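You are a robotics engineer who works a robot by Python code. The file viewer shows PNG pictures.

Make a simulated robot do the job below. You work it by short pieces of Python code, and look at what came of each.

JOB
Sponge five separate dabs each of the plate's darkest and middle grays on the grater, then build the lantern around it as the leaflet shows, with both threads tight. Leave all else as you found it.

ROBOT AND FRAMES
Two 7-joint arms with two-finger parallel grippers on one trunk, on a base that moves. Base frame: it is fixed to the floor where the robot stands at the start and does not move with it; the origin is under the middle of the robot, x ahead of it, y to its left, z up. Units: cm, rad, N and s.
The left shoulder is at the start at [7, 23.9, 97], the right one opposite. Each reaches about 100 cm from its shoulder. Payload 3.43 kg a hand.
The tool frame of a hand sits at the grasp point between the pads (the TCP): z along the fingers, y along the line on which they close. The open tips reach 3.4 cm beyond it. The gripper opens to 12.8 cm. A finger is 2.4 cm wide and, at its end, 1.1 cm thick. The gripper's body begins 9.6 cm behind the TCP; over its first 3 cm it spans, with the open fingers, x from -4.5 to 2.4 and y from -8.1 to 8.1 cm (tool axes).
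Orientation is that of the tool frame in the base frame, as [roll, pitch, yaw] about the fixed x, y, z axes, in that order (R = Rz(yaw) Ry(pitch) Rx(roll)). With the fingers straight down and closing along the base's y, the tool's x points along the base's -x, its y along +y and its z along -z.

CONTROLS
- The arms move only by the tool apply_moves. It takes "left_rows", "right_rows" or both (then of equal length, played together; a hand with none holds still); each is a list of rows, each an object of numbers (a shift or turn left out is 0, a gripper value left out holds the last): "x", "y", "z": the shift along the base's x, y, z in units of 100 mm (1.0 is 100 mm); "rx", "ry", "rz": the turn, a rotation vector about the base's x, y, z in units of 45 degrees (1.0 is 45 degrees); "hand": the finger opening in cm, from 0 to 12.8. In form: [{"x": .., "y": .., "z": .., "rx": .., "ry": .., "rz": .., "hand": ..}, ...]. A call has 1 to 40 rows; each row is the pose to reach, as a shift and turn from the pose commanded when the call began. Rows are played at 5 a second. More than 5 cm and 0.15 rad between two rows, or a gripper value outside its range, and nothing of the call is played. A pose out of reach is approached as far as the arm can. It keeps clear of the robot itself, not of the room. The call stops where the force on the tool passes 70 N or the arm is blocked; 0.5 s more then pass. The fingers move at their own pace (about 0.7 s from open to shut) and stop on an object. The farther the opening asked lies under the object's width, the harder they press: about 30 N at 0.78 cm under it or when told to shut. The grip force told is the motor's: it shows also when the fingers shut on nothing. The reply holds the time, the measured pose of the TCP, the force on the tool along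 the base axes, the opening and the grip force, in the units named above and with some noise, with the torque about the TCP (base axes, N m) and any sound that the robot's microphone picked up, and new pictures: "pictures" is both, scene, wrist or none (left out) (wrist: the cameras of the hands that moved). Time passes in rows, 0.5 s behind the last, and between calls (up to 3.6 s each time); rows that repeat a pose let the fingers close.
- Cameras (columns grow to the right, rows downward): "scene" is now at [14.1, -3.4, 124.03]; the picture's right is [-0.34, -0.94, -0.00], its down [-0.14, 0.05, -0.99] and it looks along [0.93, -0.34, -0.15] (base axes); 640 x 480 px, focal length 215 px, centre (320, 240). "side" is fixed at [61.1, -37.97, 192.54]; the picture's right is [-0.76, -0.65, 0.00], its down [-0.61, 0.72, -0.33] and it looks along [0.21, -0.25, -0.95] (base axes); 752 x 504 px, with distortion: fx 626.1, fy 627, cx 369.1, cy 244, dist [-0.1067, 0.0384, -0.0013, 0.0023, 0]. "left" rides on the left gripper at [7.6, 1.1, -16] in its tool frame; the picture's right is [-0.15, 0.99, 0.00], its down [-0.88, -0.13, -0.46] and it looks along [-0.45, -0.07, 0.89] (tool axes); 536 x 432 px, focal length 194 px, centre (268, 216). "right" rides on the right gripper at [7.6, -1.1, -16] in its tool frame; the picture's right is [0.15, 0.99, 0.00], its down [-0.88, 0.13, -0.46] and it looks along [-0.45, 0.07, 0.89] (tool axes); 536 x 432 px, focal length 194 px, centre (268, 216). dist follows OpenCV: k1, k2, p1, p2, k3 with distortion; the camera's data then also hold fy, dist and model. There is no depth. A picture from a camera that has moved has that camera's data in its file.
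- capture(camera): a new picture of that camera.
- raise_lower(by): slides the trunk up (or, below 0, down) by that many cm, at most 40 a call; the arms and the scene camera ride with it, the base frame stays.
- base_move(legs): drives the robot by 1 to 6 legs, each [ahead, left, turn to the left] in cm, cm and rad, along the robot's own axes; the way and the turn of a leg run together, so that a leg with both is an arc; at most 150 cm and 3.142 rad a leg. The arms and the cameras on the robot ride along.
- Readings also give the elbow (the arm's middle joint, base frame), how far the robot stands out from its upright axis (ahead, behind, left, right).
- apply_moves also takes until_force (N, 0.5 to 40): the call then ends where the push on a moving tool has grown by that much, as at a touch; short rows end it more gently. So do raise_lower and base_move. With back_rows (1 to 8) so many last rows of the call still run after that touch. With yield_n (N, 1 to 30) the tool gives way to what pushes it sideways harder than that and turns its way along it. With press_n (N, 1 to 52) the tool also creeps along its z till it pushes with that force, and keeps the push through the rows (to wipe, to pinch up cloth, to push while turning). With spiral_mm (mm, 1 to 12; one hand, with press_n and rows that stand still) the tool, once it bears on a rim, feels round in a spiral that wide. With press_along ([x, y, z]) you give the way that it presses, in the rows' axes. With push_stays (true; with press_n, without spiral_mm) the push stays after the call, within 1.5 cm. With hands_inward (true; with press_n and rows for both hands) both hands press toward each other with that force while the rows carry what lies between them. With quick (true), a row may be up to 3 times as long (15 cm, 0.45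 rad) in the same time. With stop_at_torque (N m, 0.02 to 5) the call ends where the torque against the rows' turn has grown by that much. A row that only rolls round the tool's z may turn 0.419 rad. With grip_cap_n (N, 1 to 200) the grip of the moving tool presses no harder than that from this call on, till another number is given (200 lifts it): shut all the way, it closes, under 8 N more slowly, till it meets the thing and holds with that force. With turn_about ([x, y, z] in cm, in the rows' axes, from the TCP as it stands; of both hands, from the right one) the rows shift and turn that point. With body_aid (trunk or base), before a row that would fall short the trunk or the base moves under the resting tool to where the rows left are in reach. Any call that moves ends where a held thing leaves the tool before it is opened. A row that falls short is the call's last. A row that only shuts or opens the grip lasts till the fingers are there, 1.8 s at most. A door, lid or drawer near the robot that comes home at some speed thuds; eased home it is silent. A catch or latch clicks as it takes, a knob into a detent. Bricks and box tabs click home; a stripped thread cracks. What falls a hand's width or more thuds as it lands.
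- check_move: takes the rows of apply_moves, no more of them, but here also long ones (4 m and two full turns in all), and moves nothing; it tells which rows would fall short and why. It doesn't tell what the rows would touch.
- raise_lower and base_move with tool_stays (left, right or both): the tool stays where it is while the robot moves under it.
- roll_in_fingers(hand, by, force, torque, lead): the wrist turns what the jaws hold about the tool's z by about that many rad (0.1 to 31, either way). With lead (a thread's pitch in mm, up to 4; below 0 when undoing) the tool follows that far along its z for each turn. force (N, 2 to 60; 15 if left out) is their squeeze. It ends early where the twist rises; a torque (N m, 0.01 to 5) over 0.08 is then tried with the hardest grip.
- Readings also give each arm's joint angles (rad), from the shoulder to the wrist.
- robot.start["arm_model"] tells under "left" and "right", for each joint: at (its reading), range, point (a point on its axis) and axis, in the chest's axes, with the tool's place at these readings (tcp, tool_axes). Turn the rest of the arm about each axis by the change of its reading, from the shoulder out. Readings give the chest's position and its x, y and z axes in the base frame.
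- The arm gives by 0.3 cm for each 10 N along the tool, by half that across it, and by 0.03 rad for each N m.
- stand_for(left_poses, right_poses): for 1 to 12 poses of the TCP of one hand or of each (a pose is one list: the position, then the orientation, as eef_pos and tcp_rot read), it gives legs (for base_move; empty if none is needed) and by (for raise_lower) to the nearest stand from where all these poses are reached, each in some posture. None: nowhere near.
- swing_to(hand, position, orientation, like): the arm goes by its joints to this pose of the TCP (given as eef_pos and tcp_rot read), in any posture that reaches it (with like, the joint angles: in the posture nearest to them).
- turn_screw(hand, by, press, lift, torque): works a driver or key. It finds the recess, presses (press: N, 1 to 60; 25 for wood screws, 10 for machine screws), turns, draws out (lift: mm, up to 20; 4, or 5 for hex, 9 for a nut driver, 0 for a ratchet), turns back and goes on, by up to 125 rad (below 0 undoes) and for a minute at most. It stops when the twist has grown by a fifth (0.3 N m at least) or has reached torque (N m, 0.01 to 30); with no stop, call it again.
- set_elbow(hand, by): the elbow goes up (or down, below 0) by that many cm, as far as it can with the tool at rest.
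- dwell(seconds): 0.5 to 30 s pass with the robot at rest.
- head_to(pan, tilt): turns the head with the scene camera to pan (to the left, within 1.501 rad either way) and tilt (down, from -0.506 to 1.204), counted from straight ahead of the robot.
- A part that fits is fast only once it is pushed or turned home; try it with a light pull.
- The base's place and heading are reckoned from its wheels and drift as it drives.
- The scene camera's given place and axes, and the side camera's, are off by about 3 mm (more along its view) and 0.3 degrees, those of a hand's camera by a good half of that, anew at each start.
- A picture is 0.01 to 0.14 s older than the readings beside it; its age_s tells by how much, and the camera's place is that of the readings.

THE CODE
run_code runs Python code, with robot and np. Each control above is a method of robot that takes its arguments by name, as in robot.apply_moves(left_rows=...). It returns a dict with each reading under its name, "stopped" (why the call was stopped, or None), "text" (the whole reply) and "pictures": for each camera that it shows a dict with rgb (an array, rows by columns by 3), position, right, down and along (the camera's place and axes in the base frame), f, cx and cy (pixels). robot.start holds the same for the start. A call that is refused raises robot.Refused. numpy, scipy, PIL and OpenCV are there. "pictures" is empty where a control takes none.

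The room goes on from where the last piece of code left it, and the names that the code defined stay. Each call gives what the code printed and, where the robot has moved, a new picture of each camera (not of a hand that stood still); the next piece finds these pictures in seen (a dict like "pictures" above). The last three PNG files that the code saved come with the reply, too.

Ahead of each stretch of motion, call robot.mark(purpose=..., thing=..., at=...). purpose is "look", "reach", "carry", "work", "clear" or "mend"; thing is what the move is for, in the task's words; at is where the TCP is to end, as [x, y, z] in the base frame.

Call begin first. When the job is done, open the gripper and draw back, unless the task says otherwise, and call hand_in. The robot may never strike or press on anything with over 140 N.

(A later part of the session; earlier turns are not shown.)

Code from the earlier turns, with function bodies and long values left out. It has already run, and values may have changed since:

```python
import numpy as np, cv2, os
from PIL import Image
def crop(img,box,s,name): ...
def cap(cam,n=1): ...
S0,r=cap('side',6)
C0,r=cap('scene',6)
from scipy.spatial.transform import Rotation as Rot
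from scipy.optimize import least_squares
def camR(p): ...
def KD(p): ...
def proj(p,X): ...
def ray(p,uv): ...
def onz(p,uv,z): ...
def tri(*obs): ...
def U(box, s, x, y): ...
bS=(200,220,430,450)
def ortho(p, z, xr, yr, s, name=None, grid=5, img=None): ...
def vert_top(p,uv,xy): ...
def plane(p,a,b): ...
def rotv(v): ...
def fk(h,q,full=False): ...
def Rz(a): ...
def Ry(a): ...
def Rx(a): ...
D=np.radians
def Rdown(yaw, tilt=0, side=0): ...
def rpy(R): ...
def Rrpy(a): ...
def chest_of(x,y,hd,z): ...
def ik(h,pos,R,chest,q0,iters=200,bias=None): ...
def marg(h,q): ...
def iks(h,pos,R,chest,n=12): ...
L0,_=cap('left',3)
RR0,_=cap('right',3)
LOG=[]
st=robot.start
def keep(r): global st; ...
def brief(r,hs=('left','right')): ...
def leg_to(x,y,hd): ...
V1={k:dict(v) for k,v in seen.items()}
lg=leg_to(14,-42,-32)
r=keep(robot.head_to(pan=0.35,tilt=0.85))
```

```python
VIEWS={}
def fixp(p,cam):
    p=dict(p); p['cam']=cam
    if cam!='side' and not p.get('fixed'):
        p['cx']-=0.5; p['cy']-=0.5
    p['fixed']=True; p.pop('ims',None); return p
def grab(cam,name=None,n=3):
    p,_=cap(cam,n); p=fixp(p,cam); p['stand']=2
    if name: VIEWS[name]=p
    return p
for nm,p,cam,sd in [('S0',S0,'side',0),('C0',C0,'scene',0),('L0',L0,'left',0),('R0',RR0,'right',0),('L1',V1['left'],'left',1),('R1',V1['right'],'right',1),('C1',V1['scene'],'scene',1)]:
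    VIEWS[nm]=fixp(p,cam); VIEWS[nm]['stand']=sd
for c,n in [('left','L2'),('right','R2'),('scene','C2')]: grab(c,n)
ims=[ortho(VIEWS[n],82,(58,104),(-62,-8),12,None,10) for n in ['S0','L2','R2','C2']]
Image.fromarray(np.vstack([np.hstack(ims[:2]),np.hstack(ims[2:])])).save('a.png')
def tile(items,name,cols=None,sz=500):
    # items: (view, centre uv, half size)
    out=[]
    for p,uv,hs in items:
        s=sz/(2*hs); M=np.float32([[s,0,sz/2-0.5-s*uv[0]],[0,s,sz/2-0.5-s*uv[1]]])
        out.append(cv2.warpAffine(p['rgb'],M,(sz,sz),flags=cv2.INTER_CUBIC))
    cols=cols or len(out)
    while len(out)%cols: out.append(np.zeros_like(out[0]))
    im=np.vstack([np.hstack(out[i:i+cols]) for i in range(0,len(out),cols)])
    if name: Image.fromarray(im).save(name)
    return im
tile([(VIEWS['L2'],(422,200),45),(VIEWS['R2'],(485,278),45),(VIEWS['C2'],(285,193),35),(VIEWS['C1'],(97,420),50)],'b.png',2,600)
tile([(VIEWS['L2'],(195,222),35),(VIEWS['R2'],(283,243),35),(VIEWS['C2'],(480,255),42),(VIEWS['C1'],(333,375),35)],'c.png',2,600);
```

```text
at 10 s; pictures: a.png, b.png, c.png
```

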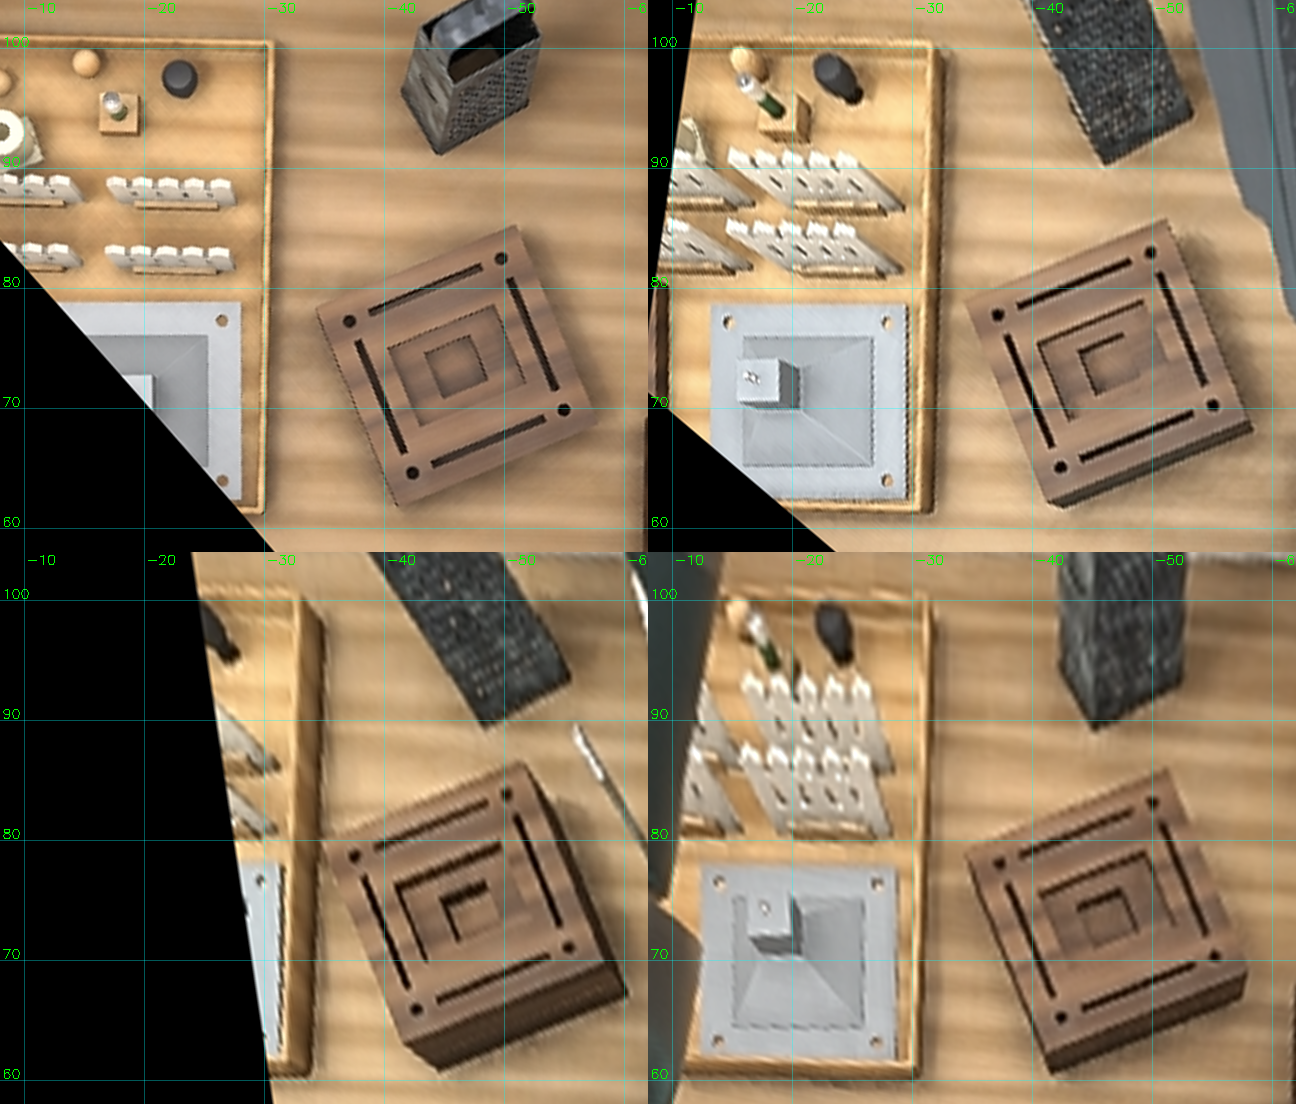

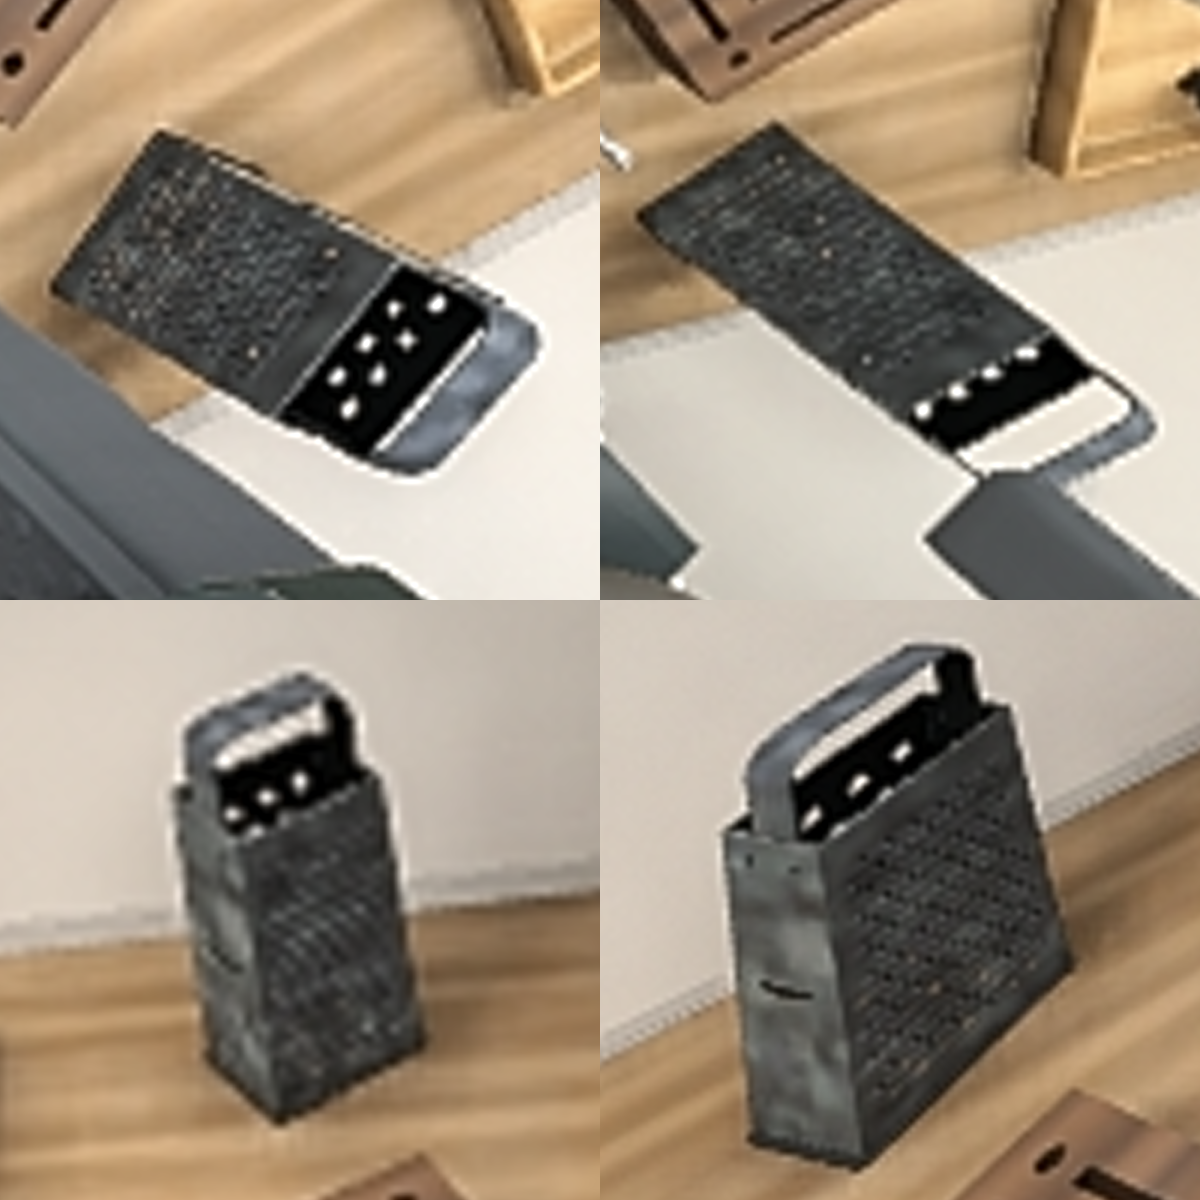

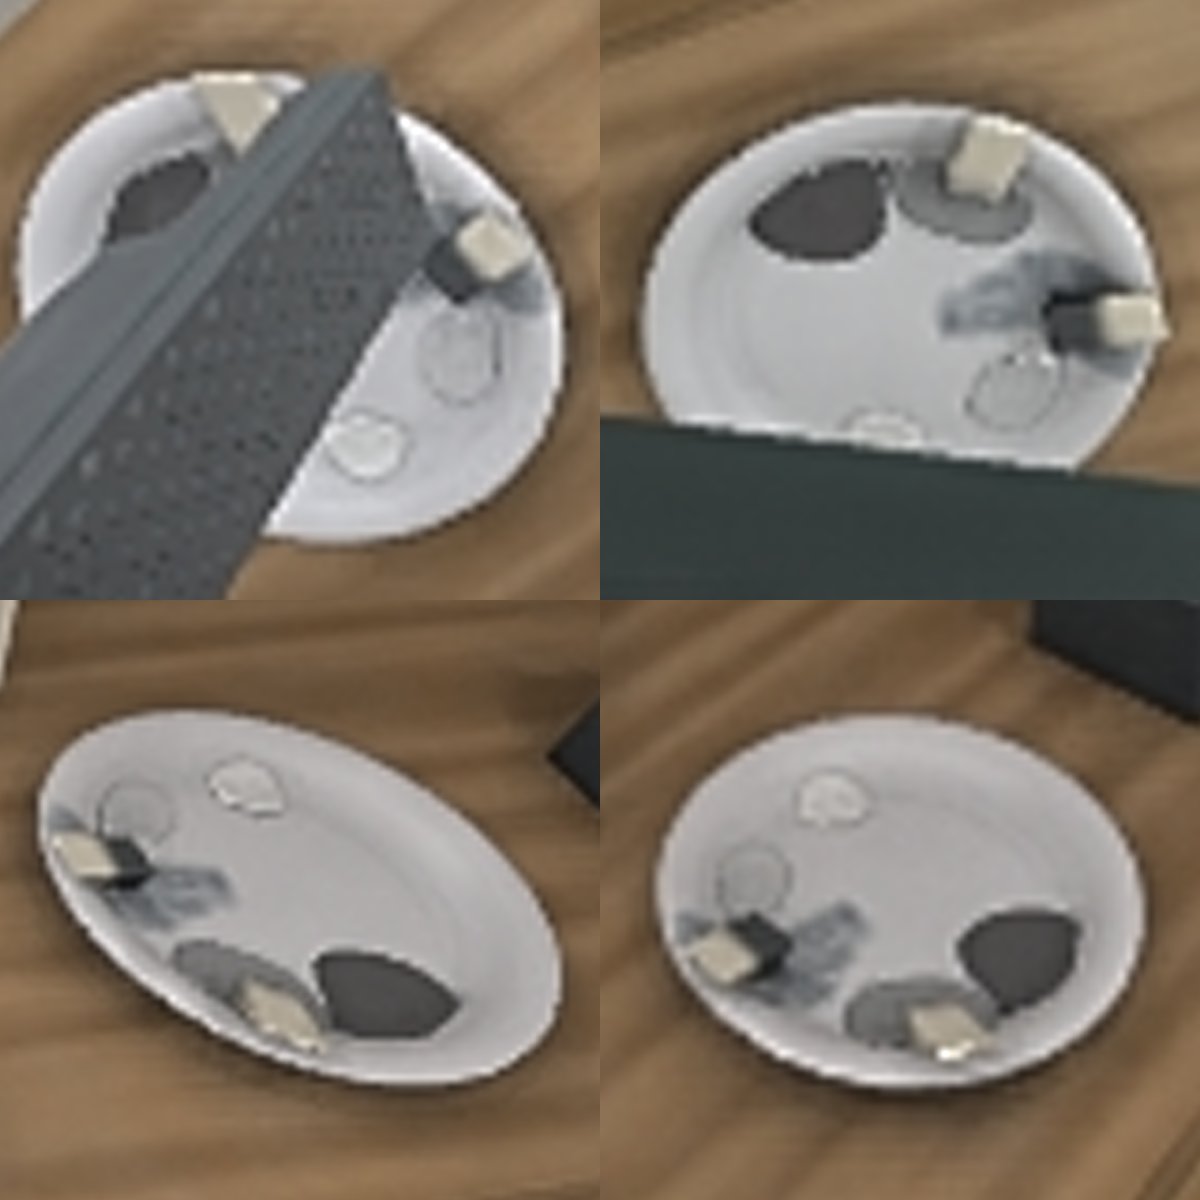

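```python
from scipy import ndimage as ndi
CAL={'left':np.zeros(6),'right':np.zeros(6),'scene':np.zeros(6),'side':np.zeros(6),'st0':np.zeros(3),'st1':np.zeros(3)}
def cal(p,C=None):
    C=C or CAL
    q=dict(p); R=camR(p); pos=np.array(p['position'],float)
    c=C[p['cam']]
    pos=pos+R.T@c[:3]; R=(R.T@rotv(c[3:])).T
    sd=0 if p['cam']=='side' else p.get('stand',2)
    if sd in (0,1):
        s=C['st%d'%sd]; Q=Rz(s[2]); piv=np.array([70,-45,0.])
        pos=Q@(pos-piv)+piv+np.array([s[0],s[1],0]); R=R@Q.T
    q['position']=pos; q['right'],q['down'],q['along']=R
    return q
def V(n): return cal(VIEWS[n])
def patch(p,c,half,s,ex=np.array([1.,0,0]),ey=np.array([0,1.,0])):
    g=np.arange(-half,half+1e-6,1/s); A,B=np.meshgrid(g,g,indexing='ij')
    W=np.array(c)+A[...,None]*ex+B[...,None]*ey
    uv=proj(p,W).astype(np.float32)
    return cv2.remap(p['rgb'].astype(np.float32),uv[...,0],uv[...,1],cv2.INTER_CUBIC),A,B,uv
def blob(p,c,rad=0.55,mode='dark',search=1.3):
    c=np.array(c,float)
    if np.dot(c-p['position'],p['along'])<1: return None
    im,A,B,uv=patch(p,c,search+1.2,20)
    h,w=p['rgb'].shape[:2]
    u0=proj(p,c)
    if not(4<u0[0]<w-4 and 4<u0[1]<h-4): return None
    f=-im.mean(2) if mode=='dark' else -im[...,2]
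    r=np.hypot(A,B); k=np.zeros((49,49)); rr=np.hypot(*np.mgrid[-24:25,-24:25])/20
    k[rr<rad]=1/(rr<rad).sum(); ring=(rr>rad+0.15)&(rr<rad+0.5); k[ring]=-1/ring.sum()
    sc=cv2.filter2D(f,-1,k.astype(np.float32)); sc[r>search]=-1e9
    i,j=np.unravel_index(sc.argmax(),sc.shape); a,b=A[i,j],B[i,j]
    for it in range(4):
        d=np.hypot(A-a,B-b); m=(d>rad+0.2)&(d<rad+0.5); bg=np.median(f[m]); top=np.percentile(f[d<rad],60)
        wgt=np.clip((f-bg)/(top-bg+1e-6),0,1); wgt=np.clip((wgt-0.25)/0.5,0,1)*(d<rad+0.3)
        if wgt.sum()<1: return None
        a=(wgt*A).sum()/wgt.sum(); b=(wgt*B).sum()/wgt.sum()
    return proj(p,c+np.array([a,b,0])),float(sc[i,j]),np.sqrt(wgt.sum()/400/np.pi),np.array([a,b]),float(np.std(f[m]))
LM={'bF':[82.9,-49.7,82],'bL':[77.7,-37,82],'bN':[65,-42.2,82],'bR':[70.2,-54.8,82],
    'rFR':[77.8,-26,79.7],'rNR':[64.2,-26,79.7],'rFL':[77.8,-12.4,79.7],'rNL':[64.2,-12.4,79.7],
    'fFR':[79.2,-4.3,80.7],'fNR':[65.6,-4.3,80.7],'fFL':[79.2,9.3,80.7],'fNL':[65.6,9.3,80.7]}
LM={k:np.array(v,float) for k,v in LM.items()}
OBS={}
def detect(names,lms=None,show=None,search=1.3):
    T=[]
    for n in names:
        p=V(n); row=[]
        for k in (lms or LM):
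            b=blob(p,LM[k],0.5,'blue' if k[0]=='r' else 'dark',search)
            im=np.clip(patch(p,LM[k],2,20)[0],0,255).astype(np.uint8).copy()
            ok=b is not None and b[1]>18 and 0.3<b[2]<0.75 and b[4]<b[1]*0.45
            if ok:
                OBS[(n,k)]=b[0]; cv2.circle(im,(int(round((40+b[3][1]*20)*4)),int(round((40+b[3][0]*20)*4))),int(b[2]*80),(0,255,0),1,cv2.LINE_AA,2)
            else: OBS.pop((n,k),None)
            cv2.putText(im,n+' '+k,(1,10),0,0.35,(255,255,0),1); row.append(im)
        T.append(np.hstack(row))
    if show: Image.fromarray(cv2.resize(np.vstack(T),None,fx=1.5,fy=1.5)).save(show)
detect(list(VIEWS),show='a.png')
```

```text
at 10 s; pictures: a.png
```

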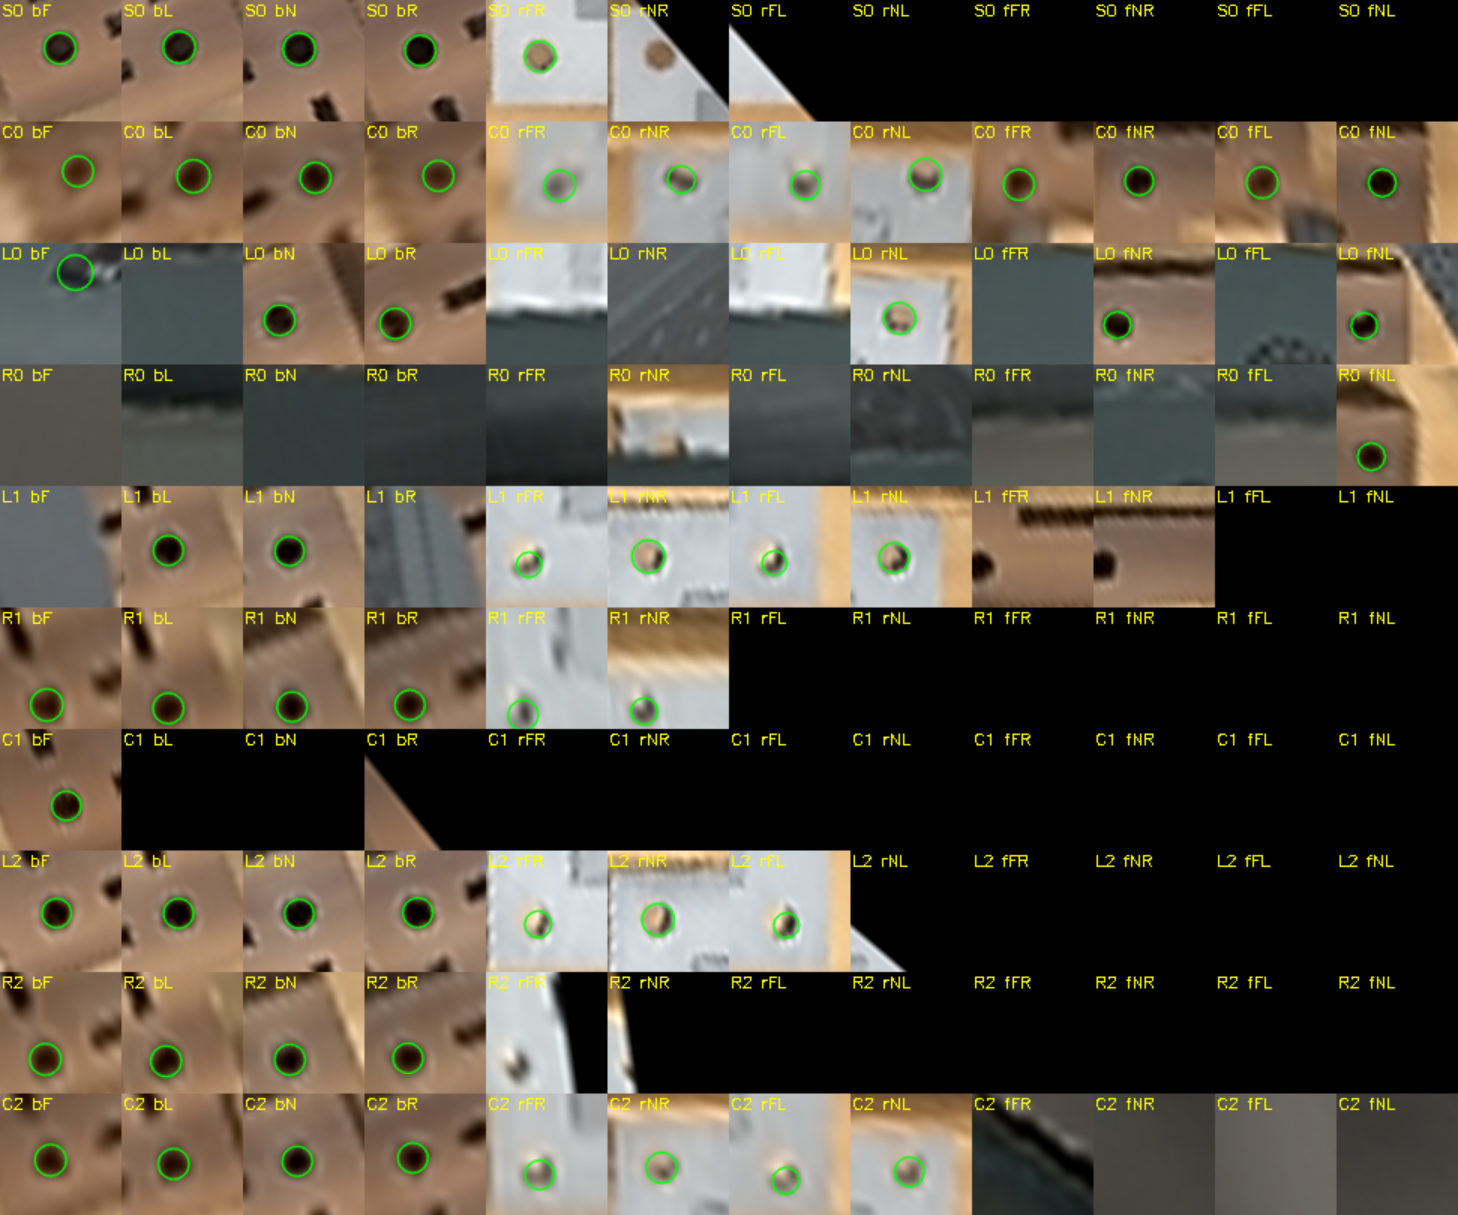

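```python
OBS.pop(('L0','bF'),None); OBS.pop(('R1','rFR'),None)
for k in ['fFR','fNR','fFL','fNL']: pass
SIG={}
def BA(verbose=True,extra=None,viewnoise=True):
    keys=list(CAL); lms=sorted({k for (_,k) in OBS}); vs=sorted({n for (n,_) in OBS})
    pri={'left':[.15]*3+[.003]*3,'right':[.15]*3+[.003]*3,'scene':[.3,.3,.5]+[.005]*3,'side':[.3,.3,.5]+[.005]*3,'st0':[1,1,.01],'st1':[.5,.5,.005]}
    x0=np.concatenate([CAL[k] for k in keys]+[LM[k] for k in lms])
    byv={n:[k for (m,k) in OBS if m==n] for n in vs}
    def un(x):
        C={};i=0
        for k in keys: C[k]=x[i:i+len(CAL[k])]; i+=len(CAL[k])
        return C,{k:x[i+3*j:i+3*j+3] for j,k in enumerate(lms)}
    def res(x):
        C,L=un(x); r=[]
        for n in vs:
            p=cal(VIEWS[n],C); ks=byv[n]
            sg=np.array([SIG.get((n,k),0.7 if k[0]=='r' else 0.25) for k in ks])[:,None]
            r.append(((proj(p,np.array([L[k] for k in ks]))-np.array([OBS[(n,k)] for k in ks]))/sg).ravel())
        for k in keys: r.append(C[k]/np.array(pri[k]))
        for k in lms: r.append((L[k]-LM[k])/5)
        for g in 'brf':
            zs=[L[k][2] for k in lms if k[0]==g]
            if len(zs)>1: r.append((np.array(zs)-np.mean(zs))/0.02)
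        if extra: r.append(extra(C,L))
        return np.concatenate(r)
    s=least_squares(res,x0,loss='soft_l1',x_scale='jac')
    C,L=un(s.x)
    for k in keys: CAL[k]=C[k].copy()
    for k in lms: LM[k]=L[k].copy()
    if verbose:
        for k in keys: print(k,CAL[k][:3] if len(CAL[k])==6 else CAL[k][:2],np.degrees(CAL[k][3:] if len(CAL[k])==6 else CAL[k][2:]))
        for k in lms: print(k,LM[k])
        for n in vs:
            e=np.array([proj(V(n),LM[k])-OBS[(n,k)] for k in byv[n]]); print(n,len(e),'mean',e.mean(0),'rms',np.sqrt((e**2).mean()).round(2))
BA()
def T(n,uv0,hs,sz,x,y,ox=0,oy=0):
    s=sz/(2*hs); return (V(n),(uv0[0]+(x-ox-sz/2+0.5)/s,uv0[1]+(y-oy-sz/2+0.5)/s))
gL=lambda x,y:T('L2',(422,200),45,600,x,y); gR=lambda x,y:T('R2',(485,278),45,600,x,y,600,0); gC=lambda x,y:T('C2',(285,193),35,600,x,y,0,600); gC1=lambda x,y:T('C1',(97,420),50,600,x,y,600,600)
gS=lambda x,y:(V('S0'),U(bS,5,x,y))
G={}
G['fn']=tri(gL(160,130),gR(776,121),gC(280,1122),gC1(860,1170),gS(333,484))
G['fr']=tri(gL(52,289),gR(636,216),gC(427,1045),gC1(1075,967),gS(390,260))
G['fl']=tri(gC(203,1058),gC1(750,1142),gS(168,456))
G['tn']=tri(gL(398,262),gR(1050,331),gC(248,846),gC1(824,846),gS(246,353))
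G['tr']=tri(gL(275,414),gR(905,419),gC(381,777),gC1(1008,708),gS(297,142))
G['tl']=tri(gC(174,793),gC1(724,829),gS(97,326))
for k,v in G.items(): print(k,v)
```

```text
left [ 0.136 -0.103  0.161] [-0.207  0.004  0.15 ]
right [-0.035  0.026 -0.078] [0.387 0.223 0.056]
scene [ 0.147 -0.256  0.764] [ 0.108 -0.068 -0.282]
side [-0.129  0.019  0.283] [-0.018 -0.228  0.152]
st0 [ 0.055 -0.858] [-0.328]
st1 [-0.03   0.133] [0.006]
bF [ 82.816 -50.192  82.753]
bL [ 77.72  -37.652  82.756]
bN [ 65.172 -42.759  82.757]
bR [ 70.269 -55.286  82.756]
fFL [80.11   7.403 80.888]
fFR [80.225 -6.181 80.888]
fNL [66.573  7.411 80.889]
fNR [66.545 -6.195 80.887]
rFL [ 78.369 -13.245  80.233]
rFR [ 78.296 -26.817  80.233]
rNL [ 64.701 -13.326  80.23 ]
rNR [ 64.713 -26.818  80.233]
C0 12 mean [ 0.032 -0.044] rms 0.15
C1 1 mean [0.007 0.097] rms 0.07
C2 8 mean [-0.002  0.041] rms 0.09
L0 5 mean [ 0.017 -0.141] rms 0.18
L1 6 mean [ 0.288 -0.049] rms 0.25
L2 7 mean [-0.157  0.058] rms 0.15
R0 1 mean [-0.165  0.152] rms 0.16
R1 5 mean [-0.331 -0.152] rms 0.32
R2 4 mean [0.387 0.05 ] rms 0.31
S0 5 mean [-0.045 -0.015] rms 0.09
fn (array([ 92.363, -45.232,  79.344]), [0.13, 0.17, 0.18, 0.1, 0.08])
fr (array([ 96.658, -52.944,  79.267]), [0.19, 0.2, 0.05, 0.1, 0.13])
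fl (array([ 97.709, -42.084,  79.396]), [0.1, 0.13, 0.07])
tn (array([ 93.359, -45.785,  94.332]), [0.18, 0.15, 0.21, 0.08, 0.09])
tr (array([ 96.951, -52.002,  94.415]), [0.25, 0.24, 0.01, 0.06, 0.05])
tl (array([ 97.648, -43.151,  94.427]), [0.08, 0.1, 0.04])
at 10 s; pictures: none, as the robot has not moved
```

```python
MP={'left':[],'right':[]}
def addmount(h,p,r):
    Rt=Rrpy(r[h+'_tcp_rot']); MP[h].append((Rt.T@(np.array(p['position'])-np.array(r[h+'_eef_pos'])),Rt.T@camR(p).T))
def mount(h):
    t=np.mean([m[0] for m in MP[h]],0); M=Rot.from_matrix(np.array([m[1] for m in MP[h]])).mean().as_matrix(); return t,M
for h,ns in [('left',['L0','L1','L2']),('right',['R0','R1','R2'])]:
    addmount(h,VIEWS[ns[0]],robot.start); addmount(h,VIEWS[ns[1]],LOG[1]); addmount(h,VIEWS[ns[2]],LOG[2]); addmount(h,VIEWS[ns[2]],LOG[3])
    print(h,np.array([m[0] for m in MP[h]]),mount(h))
def toolof(p,h=None):
    t,M=mount(h or p['cam']); Rt=camR(p).T@M.T
    return np.array(p['position'])-Rt@t,Rt
def tool(h):
    return toolof(robot.capture(camera=h)['pictures'][h],h)
def slerp(A,B,t): return rotv(t*Rot.from_matrix(B@A.T).as_rotvec())@A
def ang(A,B): return Rot.from_matrix(B@A.T).magnitude()
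def dense(start,wps,blend=4.0):
    # start=(p,R,w); wps list of (p,R,w[,blend]); None keeps the last value
    pts=[start]; bl=[0]
    for w in wps:
        l=pts[-1]; pts.append((l[0] if w[0] is None else np.array(w[0],float),l[1] if w[1] is None else w[1],l[2] if len(w)<3 or w[2] is None else w[2])); bl.append(w[3] if len(w)>3 else blend)
    def mix(a,b,t): return (a[0]+(b[0]-a[0])*t,slerp(a[1],b[1],t),a[2]+(b[2]-a[2])*t)
    def ln(a,b): return max(np.linalg.norm(b[0]-a[0]),ang(a[1],b[1])*20,1e-6)
    out=[pts[0]]; cur=pts[0]
    for i in range(1,len(pts)):
        if i<len(pts)-1 and bl[i]>0:
            l0,l1=ln(pts[i-1],pts[i]),ln(pts[i],pts[i+1])
            a=mix(pts[i],pts[i-1],min(bl[i]/l0,0.5)); b=mix(pts[i],pts[i+1],min(bl[i]/l1,0.5))
            out+=[mix(cur,a,t) for t in np.linspace(0,1,16)[1:]]
            out+=[mix(mix(a,pts[i],t),mix(pts[i],b,t),t) for t in np.linspace(0,1,12)[1:]]; cur=b
        else:
            out+=[mix(cur,pts[i],t) for t in np.linspace(0,1,16)[1:]]; cur=pts[i]
    return out
def timed(dn,v,w):
    ds=[max(np.linalg.norm(b[0]-a[0])/v,ang(a[1],b[1])/w,1e-7) for a,b in zip(dn[:-1],dn[1:])]
    return np.r_[0,np.cumsum(ds)]
def ease(n,k=3):
    sp=np.minimum(np.minimum(np.arange(1,n+1),np.arange(n,0,-1))/(k+0.0),1.0); return np.cumsum(sp)/sp.sum(),sp.sum()
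def sample(dn,S,fr):
    out=[]
    for f in fr:
        s=f*S[-1]; i=min(max(np.searchsorted(S,s)-1,0),len(dn)-2); t=(s-S[i])/(S[i+1]-S[i]); a,b=dn[i],dn[i+1]
        out.append((a[0]+(b[0]-a[0])*t,slerp(a[1],b[1],t),a[2]+(b[2]-a[2])*t))
    return out
def torows(start,poses,hand=True):
    rows=[]
    for p,R,w in poses:
        d=(p-start[0])/10; rv=Rot.from_matrix(R@start[1].T).as_rotvec()/(np.pi/4)
        row=dict(x=float(d[0]),y=float(d[1]),z=float(d[2]),rx=float(rv[0]),ry=float(rv[1]),rz=float(rv[2]))
        if hand: row['hand']=float(np.clip(w,0,12.8))
        rows.append(row)
    return rows
HAND={'left':12.8,'right':12.8}
def plan(left=None,right=None,v=4.0,w=0.13,k=3,hold=0,nmin=1):
    job={}
    for h,wps in (('left',left),('right',right)):
        if wps:
            p,R=tool(h); s=(p,R,HAND[h]); dn=dense(s,wps); job[h]=(s,dn,timed(dn,v,w),any(len(x)>2 and x[2] is not None for x in wps))
    need=max(j[2][-1] for j in job.values()); n=nmin
    while ease(n,k)[1]<need: n+=1
    fr=np.r_[ease(n,k)[0],np.ones(hold)]
    PL={h:sample(j[1],j[2],fr) for h,j in job.items()}
    return {h+'_rows':torows(job[h][0],PL[h],job[h][3]) for h in job},PL
def go(left=None,right=None,v=4.0,w=0.13,k=3,hold=0,nmin=1,check=True,show=True,**kw):
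    rows,PL=plan(left,right,v,w,k,hold,nmin)
    n=len(next(iter(rows.values())))
    if n>40: raise Exception('too many rows %d'%n)
    if check:
        c=robot.check_move(**rows)
        if 'every row is in reach' not in c['text']: raise Exception(c['text'])
    r=keep(robot.apply_moves(**rows,**kw))
    for h in PL:
        if 'hand' in rows[h+'_rows'][-1]: HAND[h]=rows[h+'_rows'][-1]['hand']
        if r['stopped'] is None and 'press_n' not in kw and 'until_force' not in kw: addmount(h,robot.capture(camera=h)['pictures'][h],r)
    if show: print('rows',n); brief(r,list(PL))
    return r
def chk(left=None,right=None,**kw):
    rows,PL=plan(left,right,**kw); print(len(next(iter(rows.values()))),robot.check_move(**{k:v[-40:] if len(v)>40 else v for k,v in rows.items()})['text']); return PL
def chest(): return np.array(st['chest position']),np.array(st['chest axes']).T
print(np.array(st['chest axes']))
gc=np.array([97.2,-47.55,0]); gy=29.3
gn=Rz(D(gy))@np.array([-1.,0,0])   # normal of the near broad face
PL=chk(left=[((72,-58,106),Rdown(10)),(gc+gn*7+[0,0,98],Rdown(gy))])
PL=chk(left=[((72,-58,106),Rdown(10)),(gc+gn*7+[0,0,98],Rdown(gy)),(gc+[0,0,90],Rdown(gy))])
print(robot.check_move(right_rows=torows((*tool('right'),12.8),[(np.array([58,-103,92.]),Rdown(-90),6)]))['text'])
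```

```text
left [[  7.608   0.886 -16.191]
 [  7.537   1.026 -16.046]
 [  7.635   1.232 -15.889]
 [  7.61    1.248 -15.879]] (array([  7.598,   1.098, -16.001]), array([[-0.145, -0.881, -0.45 ],
       [ 0.989, -0.129, -0.066],
       [-0.   , -0.455,  0.891]]))
right [[  7.487  -1.188 -15.967]
 [  7.285  -1.048 -15.927]
 [  7.608  -1.209 -15.932]
 [  7.583  -1.193 -15.922]] (array([  7.491,  -1.16 , -15.937]), array([[ 0.145, -0.881, -0.45 ],
       [ 0.989,  0.129,  0.066],
       [-0.   , -0.455,  0.891]]))
[[ 0.847 -0.532 -0.003]
 [ 0.532  0.847  0.002]
 [ 0.002 -0.003  1.   ]]
15 every row is in reach
18 every row is in reach
right hand would fall short: row 1 (row 1: joint 1, 2 at its end (1 is at the shoulder); short by 2.4 cm and 0.052 rad; another posture of the arm reaches the last pose; with body_aid the robot looks for a place from which the rows are in reach)
at 10 s; pictures: scene, side
```

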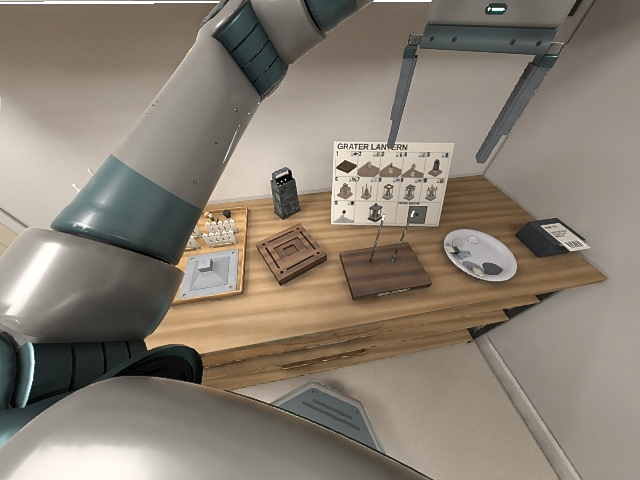

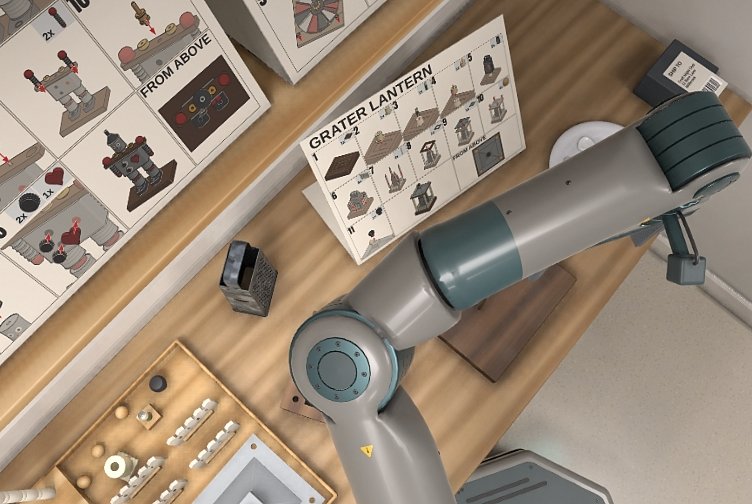

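```python
def mount(h):
    sg=1 if h=='left' else -1; Fy=np.diag([1,-1,1.]); Fx=np.diag([-1,1,1.])
    Ms=[m[1] for m in MP[h]]+[Fy@m[1]@Fx for m in MP['right' if h=='left' else 'left']]
    return np.array([7.6,1.1*sg,-16.0]),Rot.from_matrix(np.array(Ms)).mean().as_matrix()
robot.mark(purpose='reach',thing='grater',at=[97.2,-47.5,90])
r=go(left=[((72,-58,106),Rdown(10),None,10),(gc+gn*7+[0,0,98],Rdown(gy))])
grab('left','L3'); grab('side','S3')
print(tool('left')[0], gc+gn*7)
```

```text
rows 15
t 14.1 stopped: None
  left [ 91.04 -50.86  98.15] [-3.139  0.    -2.629] F [1.7, -1.0, -0.7] M [0.0, 0.03, 0.06] w 12.82 g 0.1 
     q [1.695, 0.754, -1.698, 1.403, -1.477, 1.538, -1.428] elb [75.64, -20.16, 122.62]
  extra {"left joints allow a turn about the tool's z of": [1.571, -4.363]}
[ 91.07  -50.787  98.12 ] [ 91.096 -50.976   0.   ]
at 14 s; pictures: scene, left, side
```

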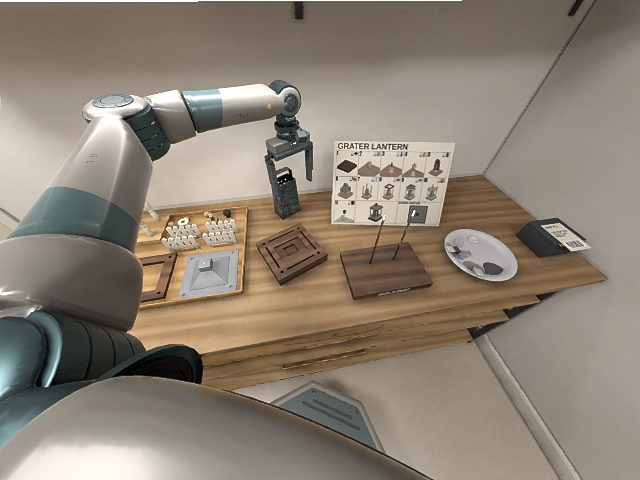

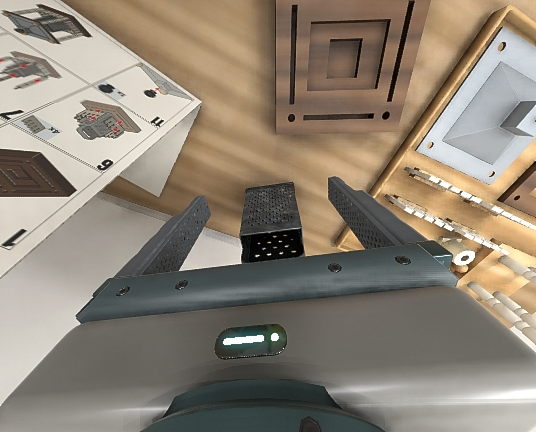

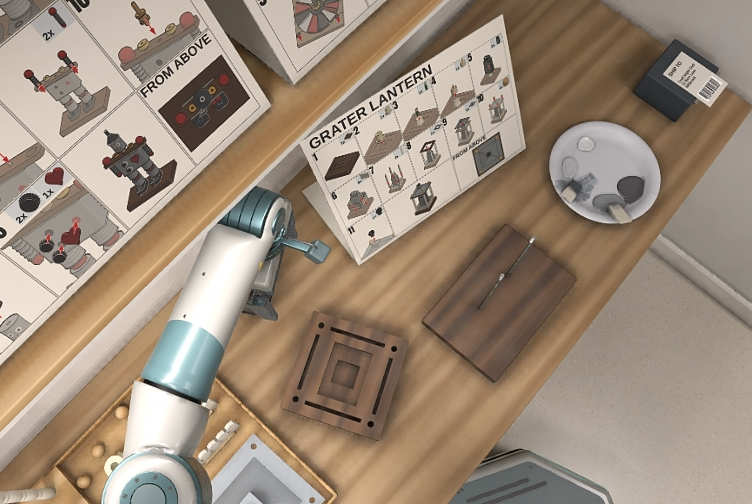

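```python
grab('scene','C3')
detect(['L3','C3'],show='c.png')
BA()
def draw(p,polys,uv0,hs,sz=800,col=(0,255,0)):
    im=tile([(p,uv0,hs)],None,1,sz).copy(); s=sz/(2*hs)
    for pl in polys:
        pl=np.atleast_2d(np.array(pl,float)); uv=(proj(p,pl)-np.array(uv0))*s+sz/2-0.5
        if len(pl)==1: cv2.circle(im,tuple(np.round(uv[0]*4).astype(int)),10,col,1,cv2.LINE_AA,2)
        else: cv2.polylines(im,[np.round(uv*4).astype(np.int32)],False,col,1,cv2.LINE_AA,2)
    return im
def rect(c,yaw,a,b):
    Q=Rz(D(yaw)); return np.array([np.array(c)+Q@np.array([i*a/2,j*b/2,0]) for i,j in [(1,1),(1,-1),(-1,-1),(-1,1),(1,1)]])
pl=[rect([97.2,-47.55,79.3],gy,6.2,8.85),rect([97.3,-47.55,94.4],gy,5.05,7.2)]
Image.fromarray(draw(V('L3'),pl,(270,220),60,1000)).save('a.png')
crop(VIEWS['L3']['rgb'],(0,0,230,260),5,'b.png')
```

```text
left [ 0.196 -0.049  0.191] [-0.189  0.048  0.109]
right [-0.033  0.027 -0.054] [0.384 0.23  0.05 ]
scene [ 0.116 -0.256  0.751] [ 0.093 -0.124 -0.289]
side [-0.142 -0.017  0.273] [ 0.019 -0.28   0.17 ]
st0 [-0.01  -0.747] [-0.302]
st1 [-0.047  0.137] [0.016]
bF [ 82.927 -50.086  82.639]
bL [ 77.841 -37.538  82.637]
bN [ 65.263 -42.662  82.641]
bR [ 70.375 -55.202  82.639]
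fFL [80.124  7.642 80.792]
fFR [80.22  -5.977 80.793]
fNL [66.562  7.632 80.794]
fNR [66.566 -6.009 80.79 ]
rFL [ 78.458 -13.042  80.069]
rFR [ 78.414 -26.664  80.069]
rNL [ 64.775 -13.136  80.067]
rNR [ 64.857 -26.663  80.066]
C0 12 mean [ 0.017 -0.027] rms 0.15
C1 1 mean [0.009 0.077] rms 0.06
C2 8 mean [0.029 0.021] rms 0.12
C3 10 mean [0.042 0.037] rms 0.13
L0 5 mean [ 0.06  -0.164] rms 0.21
L1 6 mean [ 0.259 -0.038] rms 0.26
L2 7 mean [-0.193  0.097] rms 0.2
L3 6 mean [0.058 0.039] rms 0.14
R0 1 mean [-0.213  0.154] rms 0.19
R1 5 mean [-0.33  -0.139] rms 0.32
R2 4 mean [0.387 0.053] rms 0.31
S0 5 mean [-0.06  -0.002] rms 0.11
at 14 s; pictures: c.png, a.png, b.png
```

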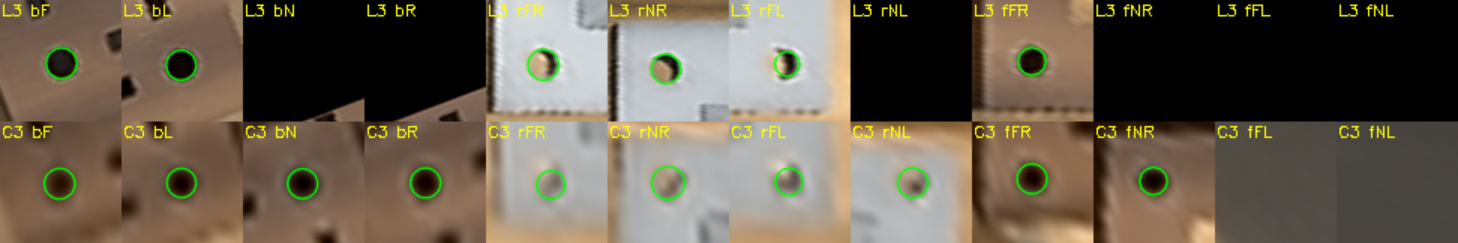

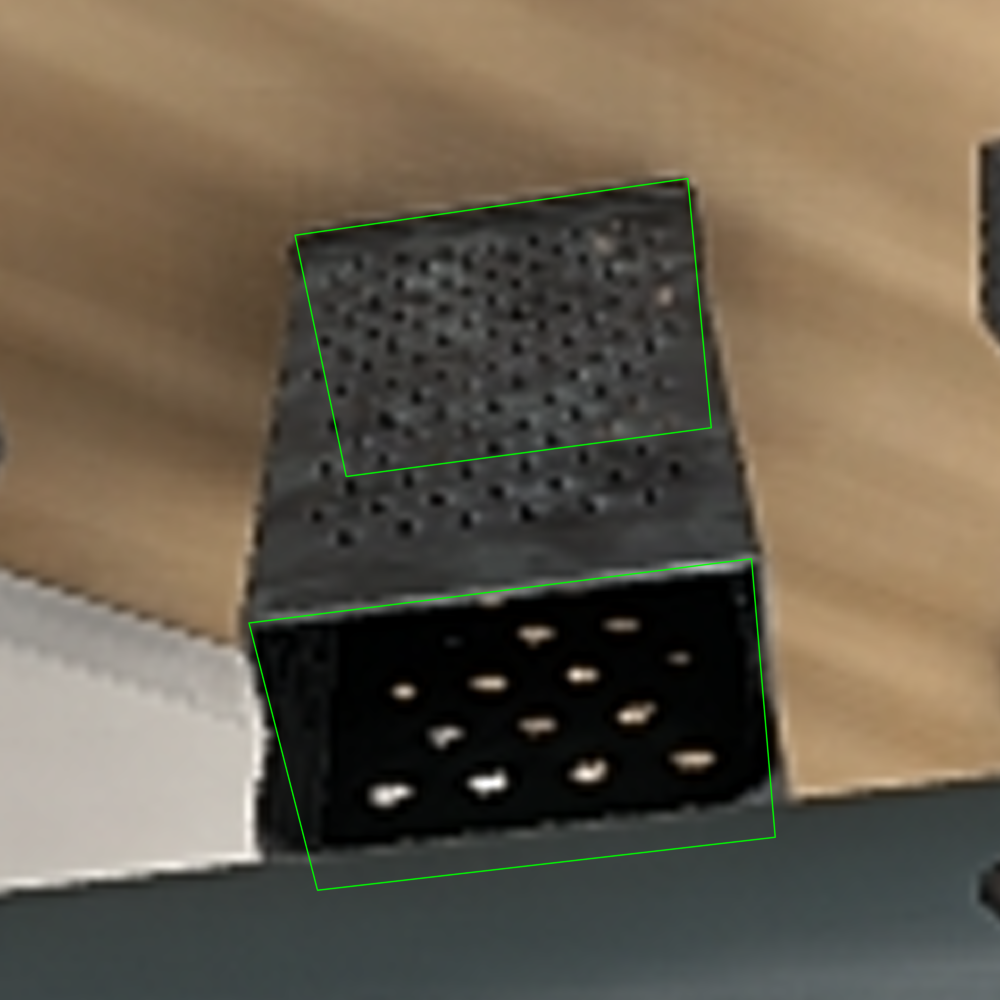

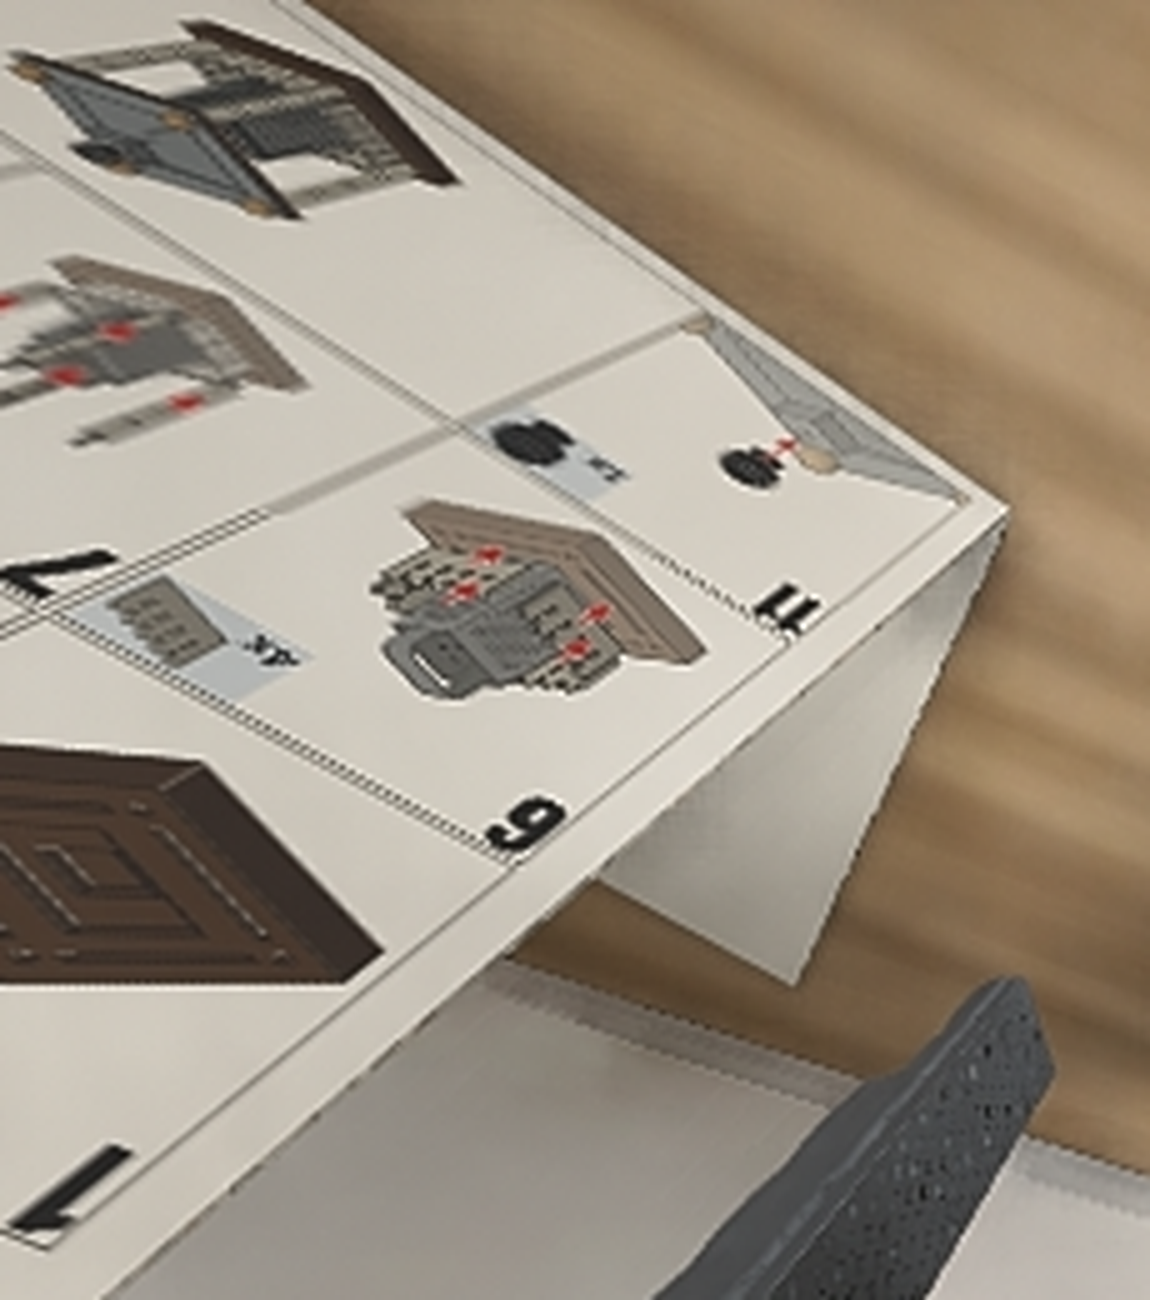

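```python
print('handle',vert_top(V('C1'),gC1(850,690)[1],(97.3,-47.5)),vert_top(V('R2'),gR(1095,452)[1],(97.3,-47.5)),vert_top(V('L2'),gL(470,398)[1],(97.3,-47.5)))
sS=lambda x,y:(V('S0'),U((535,105),8,x,y))
sR=lambda x,y:T('R2',(283,243),35,600,x,y,600,0); sL=lambda x,y:T('L2',(195,222),35,600,x,y); sC=lambda x,y:T('C1',(333,375),35,600,x,y,600,600)
print('dark big top far',tri(sS(306,598),sR(1055,352),sL(463,303),sC(752,913)))
print('dark big top near',tri(sS(377,657),sR(1042,300),sL(422,263),sC(790,945)))
print('dark thin far',tri(sS(212,716),sR(1168,335),sL(530,247)))
print('dark thin near',tri(sS(288,779),sR(1155,292),sL(488,212)))
print('mid big left',tri(sS(588,800),sR(1003,193)))
print('mid big right',tri(sS(673,790),sR(948,180)))
print('mid thin left',tri(sS(685,952),sR(1030,127),sL(258,73)))
print('mid thin right',tri(sS(777,930),sR(978,115),sL(190,75)))
print('dark puddle',tri(sS(770,672),sR(822,210),sC(1020,955)),'mid',tri(sS(575,760),sR(975,215)))
def Rhor(az,up=1,pitch=0):
    z=Rz(D(az))@np.array([np.cos(D(pitch)),0,-np.sin(D(pitch))]); x=np.array([0,0,1.])*up; x=x-z*np.dot(x,z); x/=np.linalg.norm(x); return np.array([x,np.cross(z,x),z]).T
def simpath(h,PLh,q0=None,ch=None):
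    q=np.array(q0 if q0 is not None else st[h+'_joint angles']); out=[]
    for p,R,w in PLh:
        q,e,pts=ik(h,p,R,ch or chest(),q,40); out.append((q,e,pts))
    return out
gp=np.array([97.3,-47.45,90.3])
for up in (1,-1):
    wps=[(gp,Rdown(gy)),(gp+[0,0,4],None),((75,-45,104),Rdown(10)),((50,-60,106),slerp(Rdown(0),Rhor(-82,up),0.6)),((46,-80,99),Rhor(-82,up))]
    PL=chk(left=wps); o=simpath('left',PL['left']); print(o[-1][0],max(x[1] for x in o),o[-1][2][3],min(x[2][3][2] for x in o))
for nm,pos,R in [('pick1',(63,-102,82),Rdown(90,-30)),('pick2',(53,-105,82),Rdown(160,-30)),('dip',(54,-111,85),Rdown(30,45)),('dab',(46,-85,106),Rdown(30,45))]:
    for m,q,pts in iks('right',pos,R,chest(),10)[:4]: print(nm,round(m,2),q,pts[3])
```

```text
handle [ 97.306 -47.088  98.5  ] [ 97.174 -47.305  98.059] [ 97.172 -47.209  98.345]
dark big top far (array([  64.62 , -104.078,   80.248]), [0.15, 0.26, 0.33, 0.33])
dark big top near (array([  62.234, -103.931,   79.993]), [0.14, 0.49, 0.22, 0.37])
dark thin far (array([ 64.5  , -99.228,  81.419]), [0.09, 0.08, 0.15])
dark thin near (array([ 62.182, -99.12 ,  81.488]), [0.08, 0.03, 0.11])
mid big left (array([  55.898, -103.736,   80.332]), [0.36, 0.36])
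mid big right (array([  54.448, -105.589,   80.058]), [0.27, 0.27])
mid thin left (array([  52.324, -101.326,   81.783]), [0.16, 0.09, 0.19])
mid thin right (array([  50.798, -103.074,   82.127]), [0.09, 0.14, 0.08])
dark puddle (array([  54.355, -110.956,   79.1  ]), [0.17, 0.31, 0.37]) mid (array([  56.804, -105.128,   79.482]), [0.15, 0.15])
27 left hand would fall short: row 18, 19, 20, 21, 22, 23, 24, 25, 26, 27 (row 18: joint 4 at its end (1 is at the shoulder); short by 1.0 cm and 0.035 rad; another posture of the arm reaches the last pose; with body_aid the robot looks for a place from which the rows are in reach)
[ 0.009 -0.139 -0.646  2.294 -2.852  0.86  -0.301] 6.2416574802352045 [ 31.553 -33.628  76.875] 76.67668073228506
28 left hand would fall short: row 15, 16, 17, 18, 19, 20, 21, 22, 23, 24, 25, 26, 27, 28 (row 15: joint 4 at its end (1 is at the shoulder); short by 0.8 cm and 0.035 rad; another posture of the arm reaches the last pose; with body_aid the robot looks for a place from which the rows are in reach)
[ 2.07  -0.391 -2.52   2.375 -2.852  1.843 -0.289] 23.924083758782245 [ 53.595 -59.446 135.263] 107.38200782619033
pick1 0.17 [ 0.682 -0.234  0.089  1.418 -0.698 -1.744 -2.335] [ 37.297 -73.05   88.686]
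pick1 0.01 [ 0.717 -0.391  0.329  1.418 -0.907 -1.599 -2.476] [ 40.15  -68.096  90.906]
pick1 0.01 [ 0.897  0.326 -0.83   1.418 -2.852  1.906  1.572] [ 30.178 -93.487  94.97 ]
pick2 0.62 [ 0.96   0.98  -1.186  1.852 -2.244  1.107  0.686] [   8.635 -106.425  104.947]
pick2 0.42 [ 0.505  0.67  -0.402  1.852 -2.443  1.498  0.298] [ 10.442 -97.816  90.466]
pick2 0.29 [ 0.598  0.794 -0.607  1.852  0.779 -1.379 -2.712] [   9.001 -101.216   94.683]
pick2 0.18 [ 1.791  0.863 -2.387  1.852 -2.24   0.599  1.204] [  16.109 -107.788  123.205]
dip 0.71 [ 0.695  0.809 -0.464  1.324 -1.573  1.299  2.153] [  10.307 -102.885   97.418]
dip 0.03 [ 0.709  0.218  0.506  1.324 -2.464  1.977  1.835] [ 26.676 -90.566  89.427]
dab 0.14 [-0.479  2.431  0.153  2.35   0.605  0.121  1.178] [  8.346 -98.738 146.692]
dab 0.12 [-0.476  2.446  0.14   2.35  -2.417 -0.132 -2.08 ] [  8.681 -98.396 147.085]
dab 0.01 [-0.486  2.399  0.181  2.35  -2.852 -0.104 -1.652] [  7.671 -99.432 145.852]
dab 0.01 [-0.607  2.16   0.458  2.35  -1.248  0.297  2.992] [   3.392 -104.176  137.971]
at 14 s; pictures: scene, side
```

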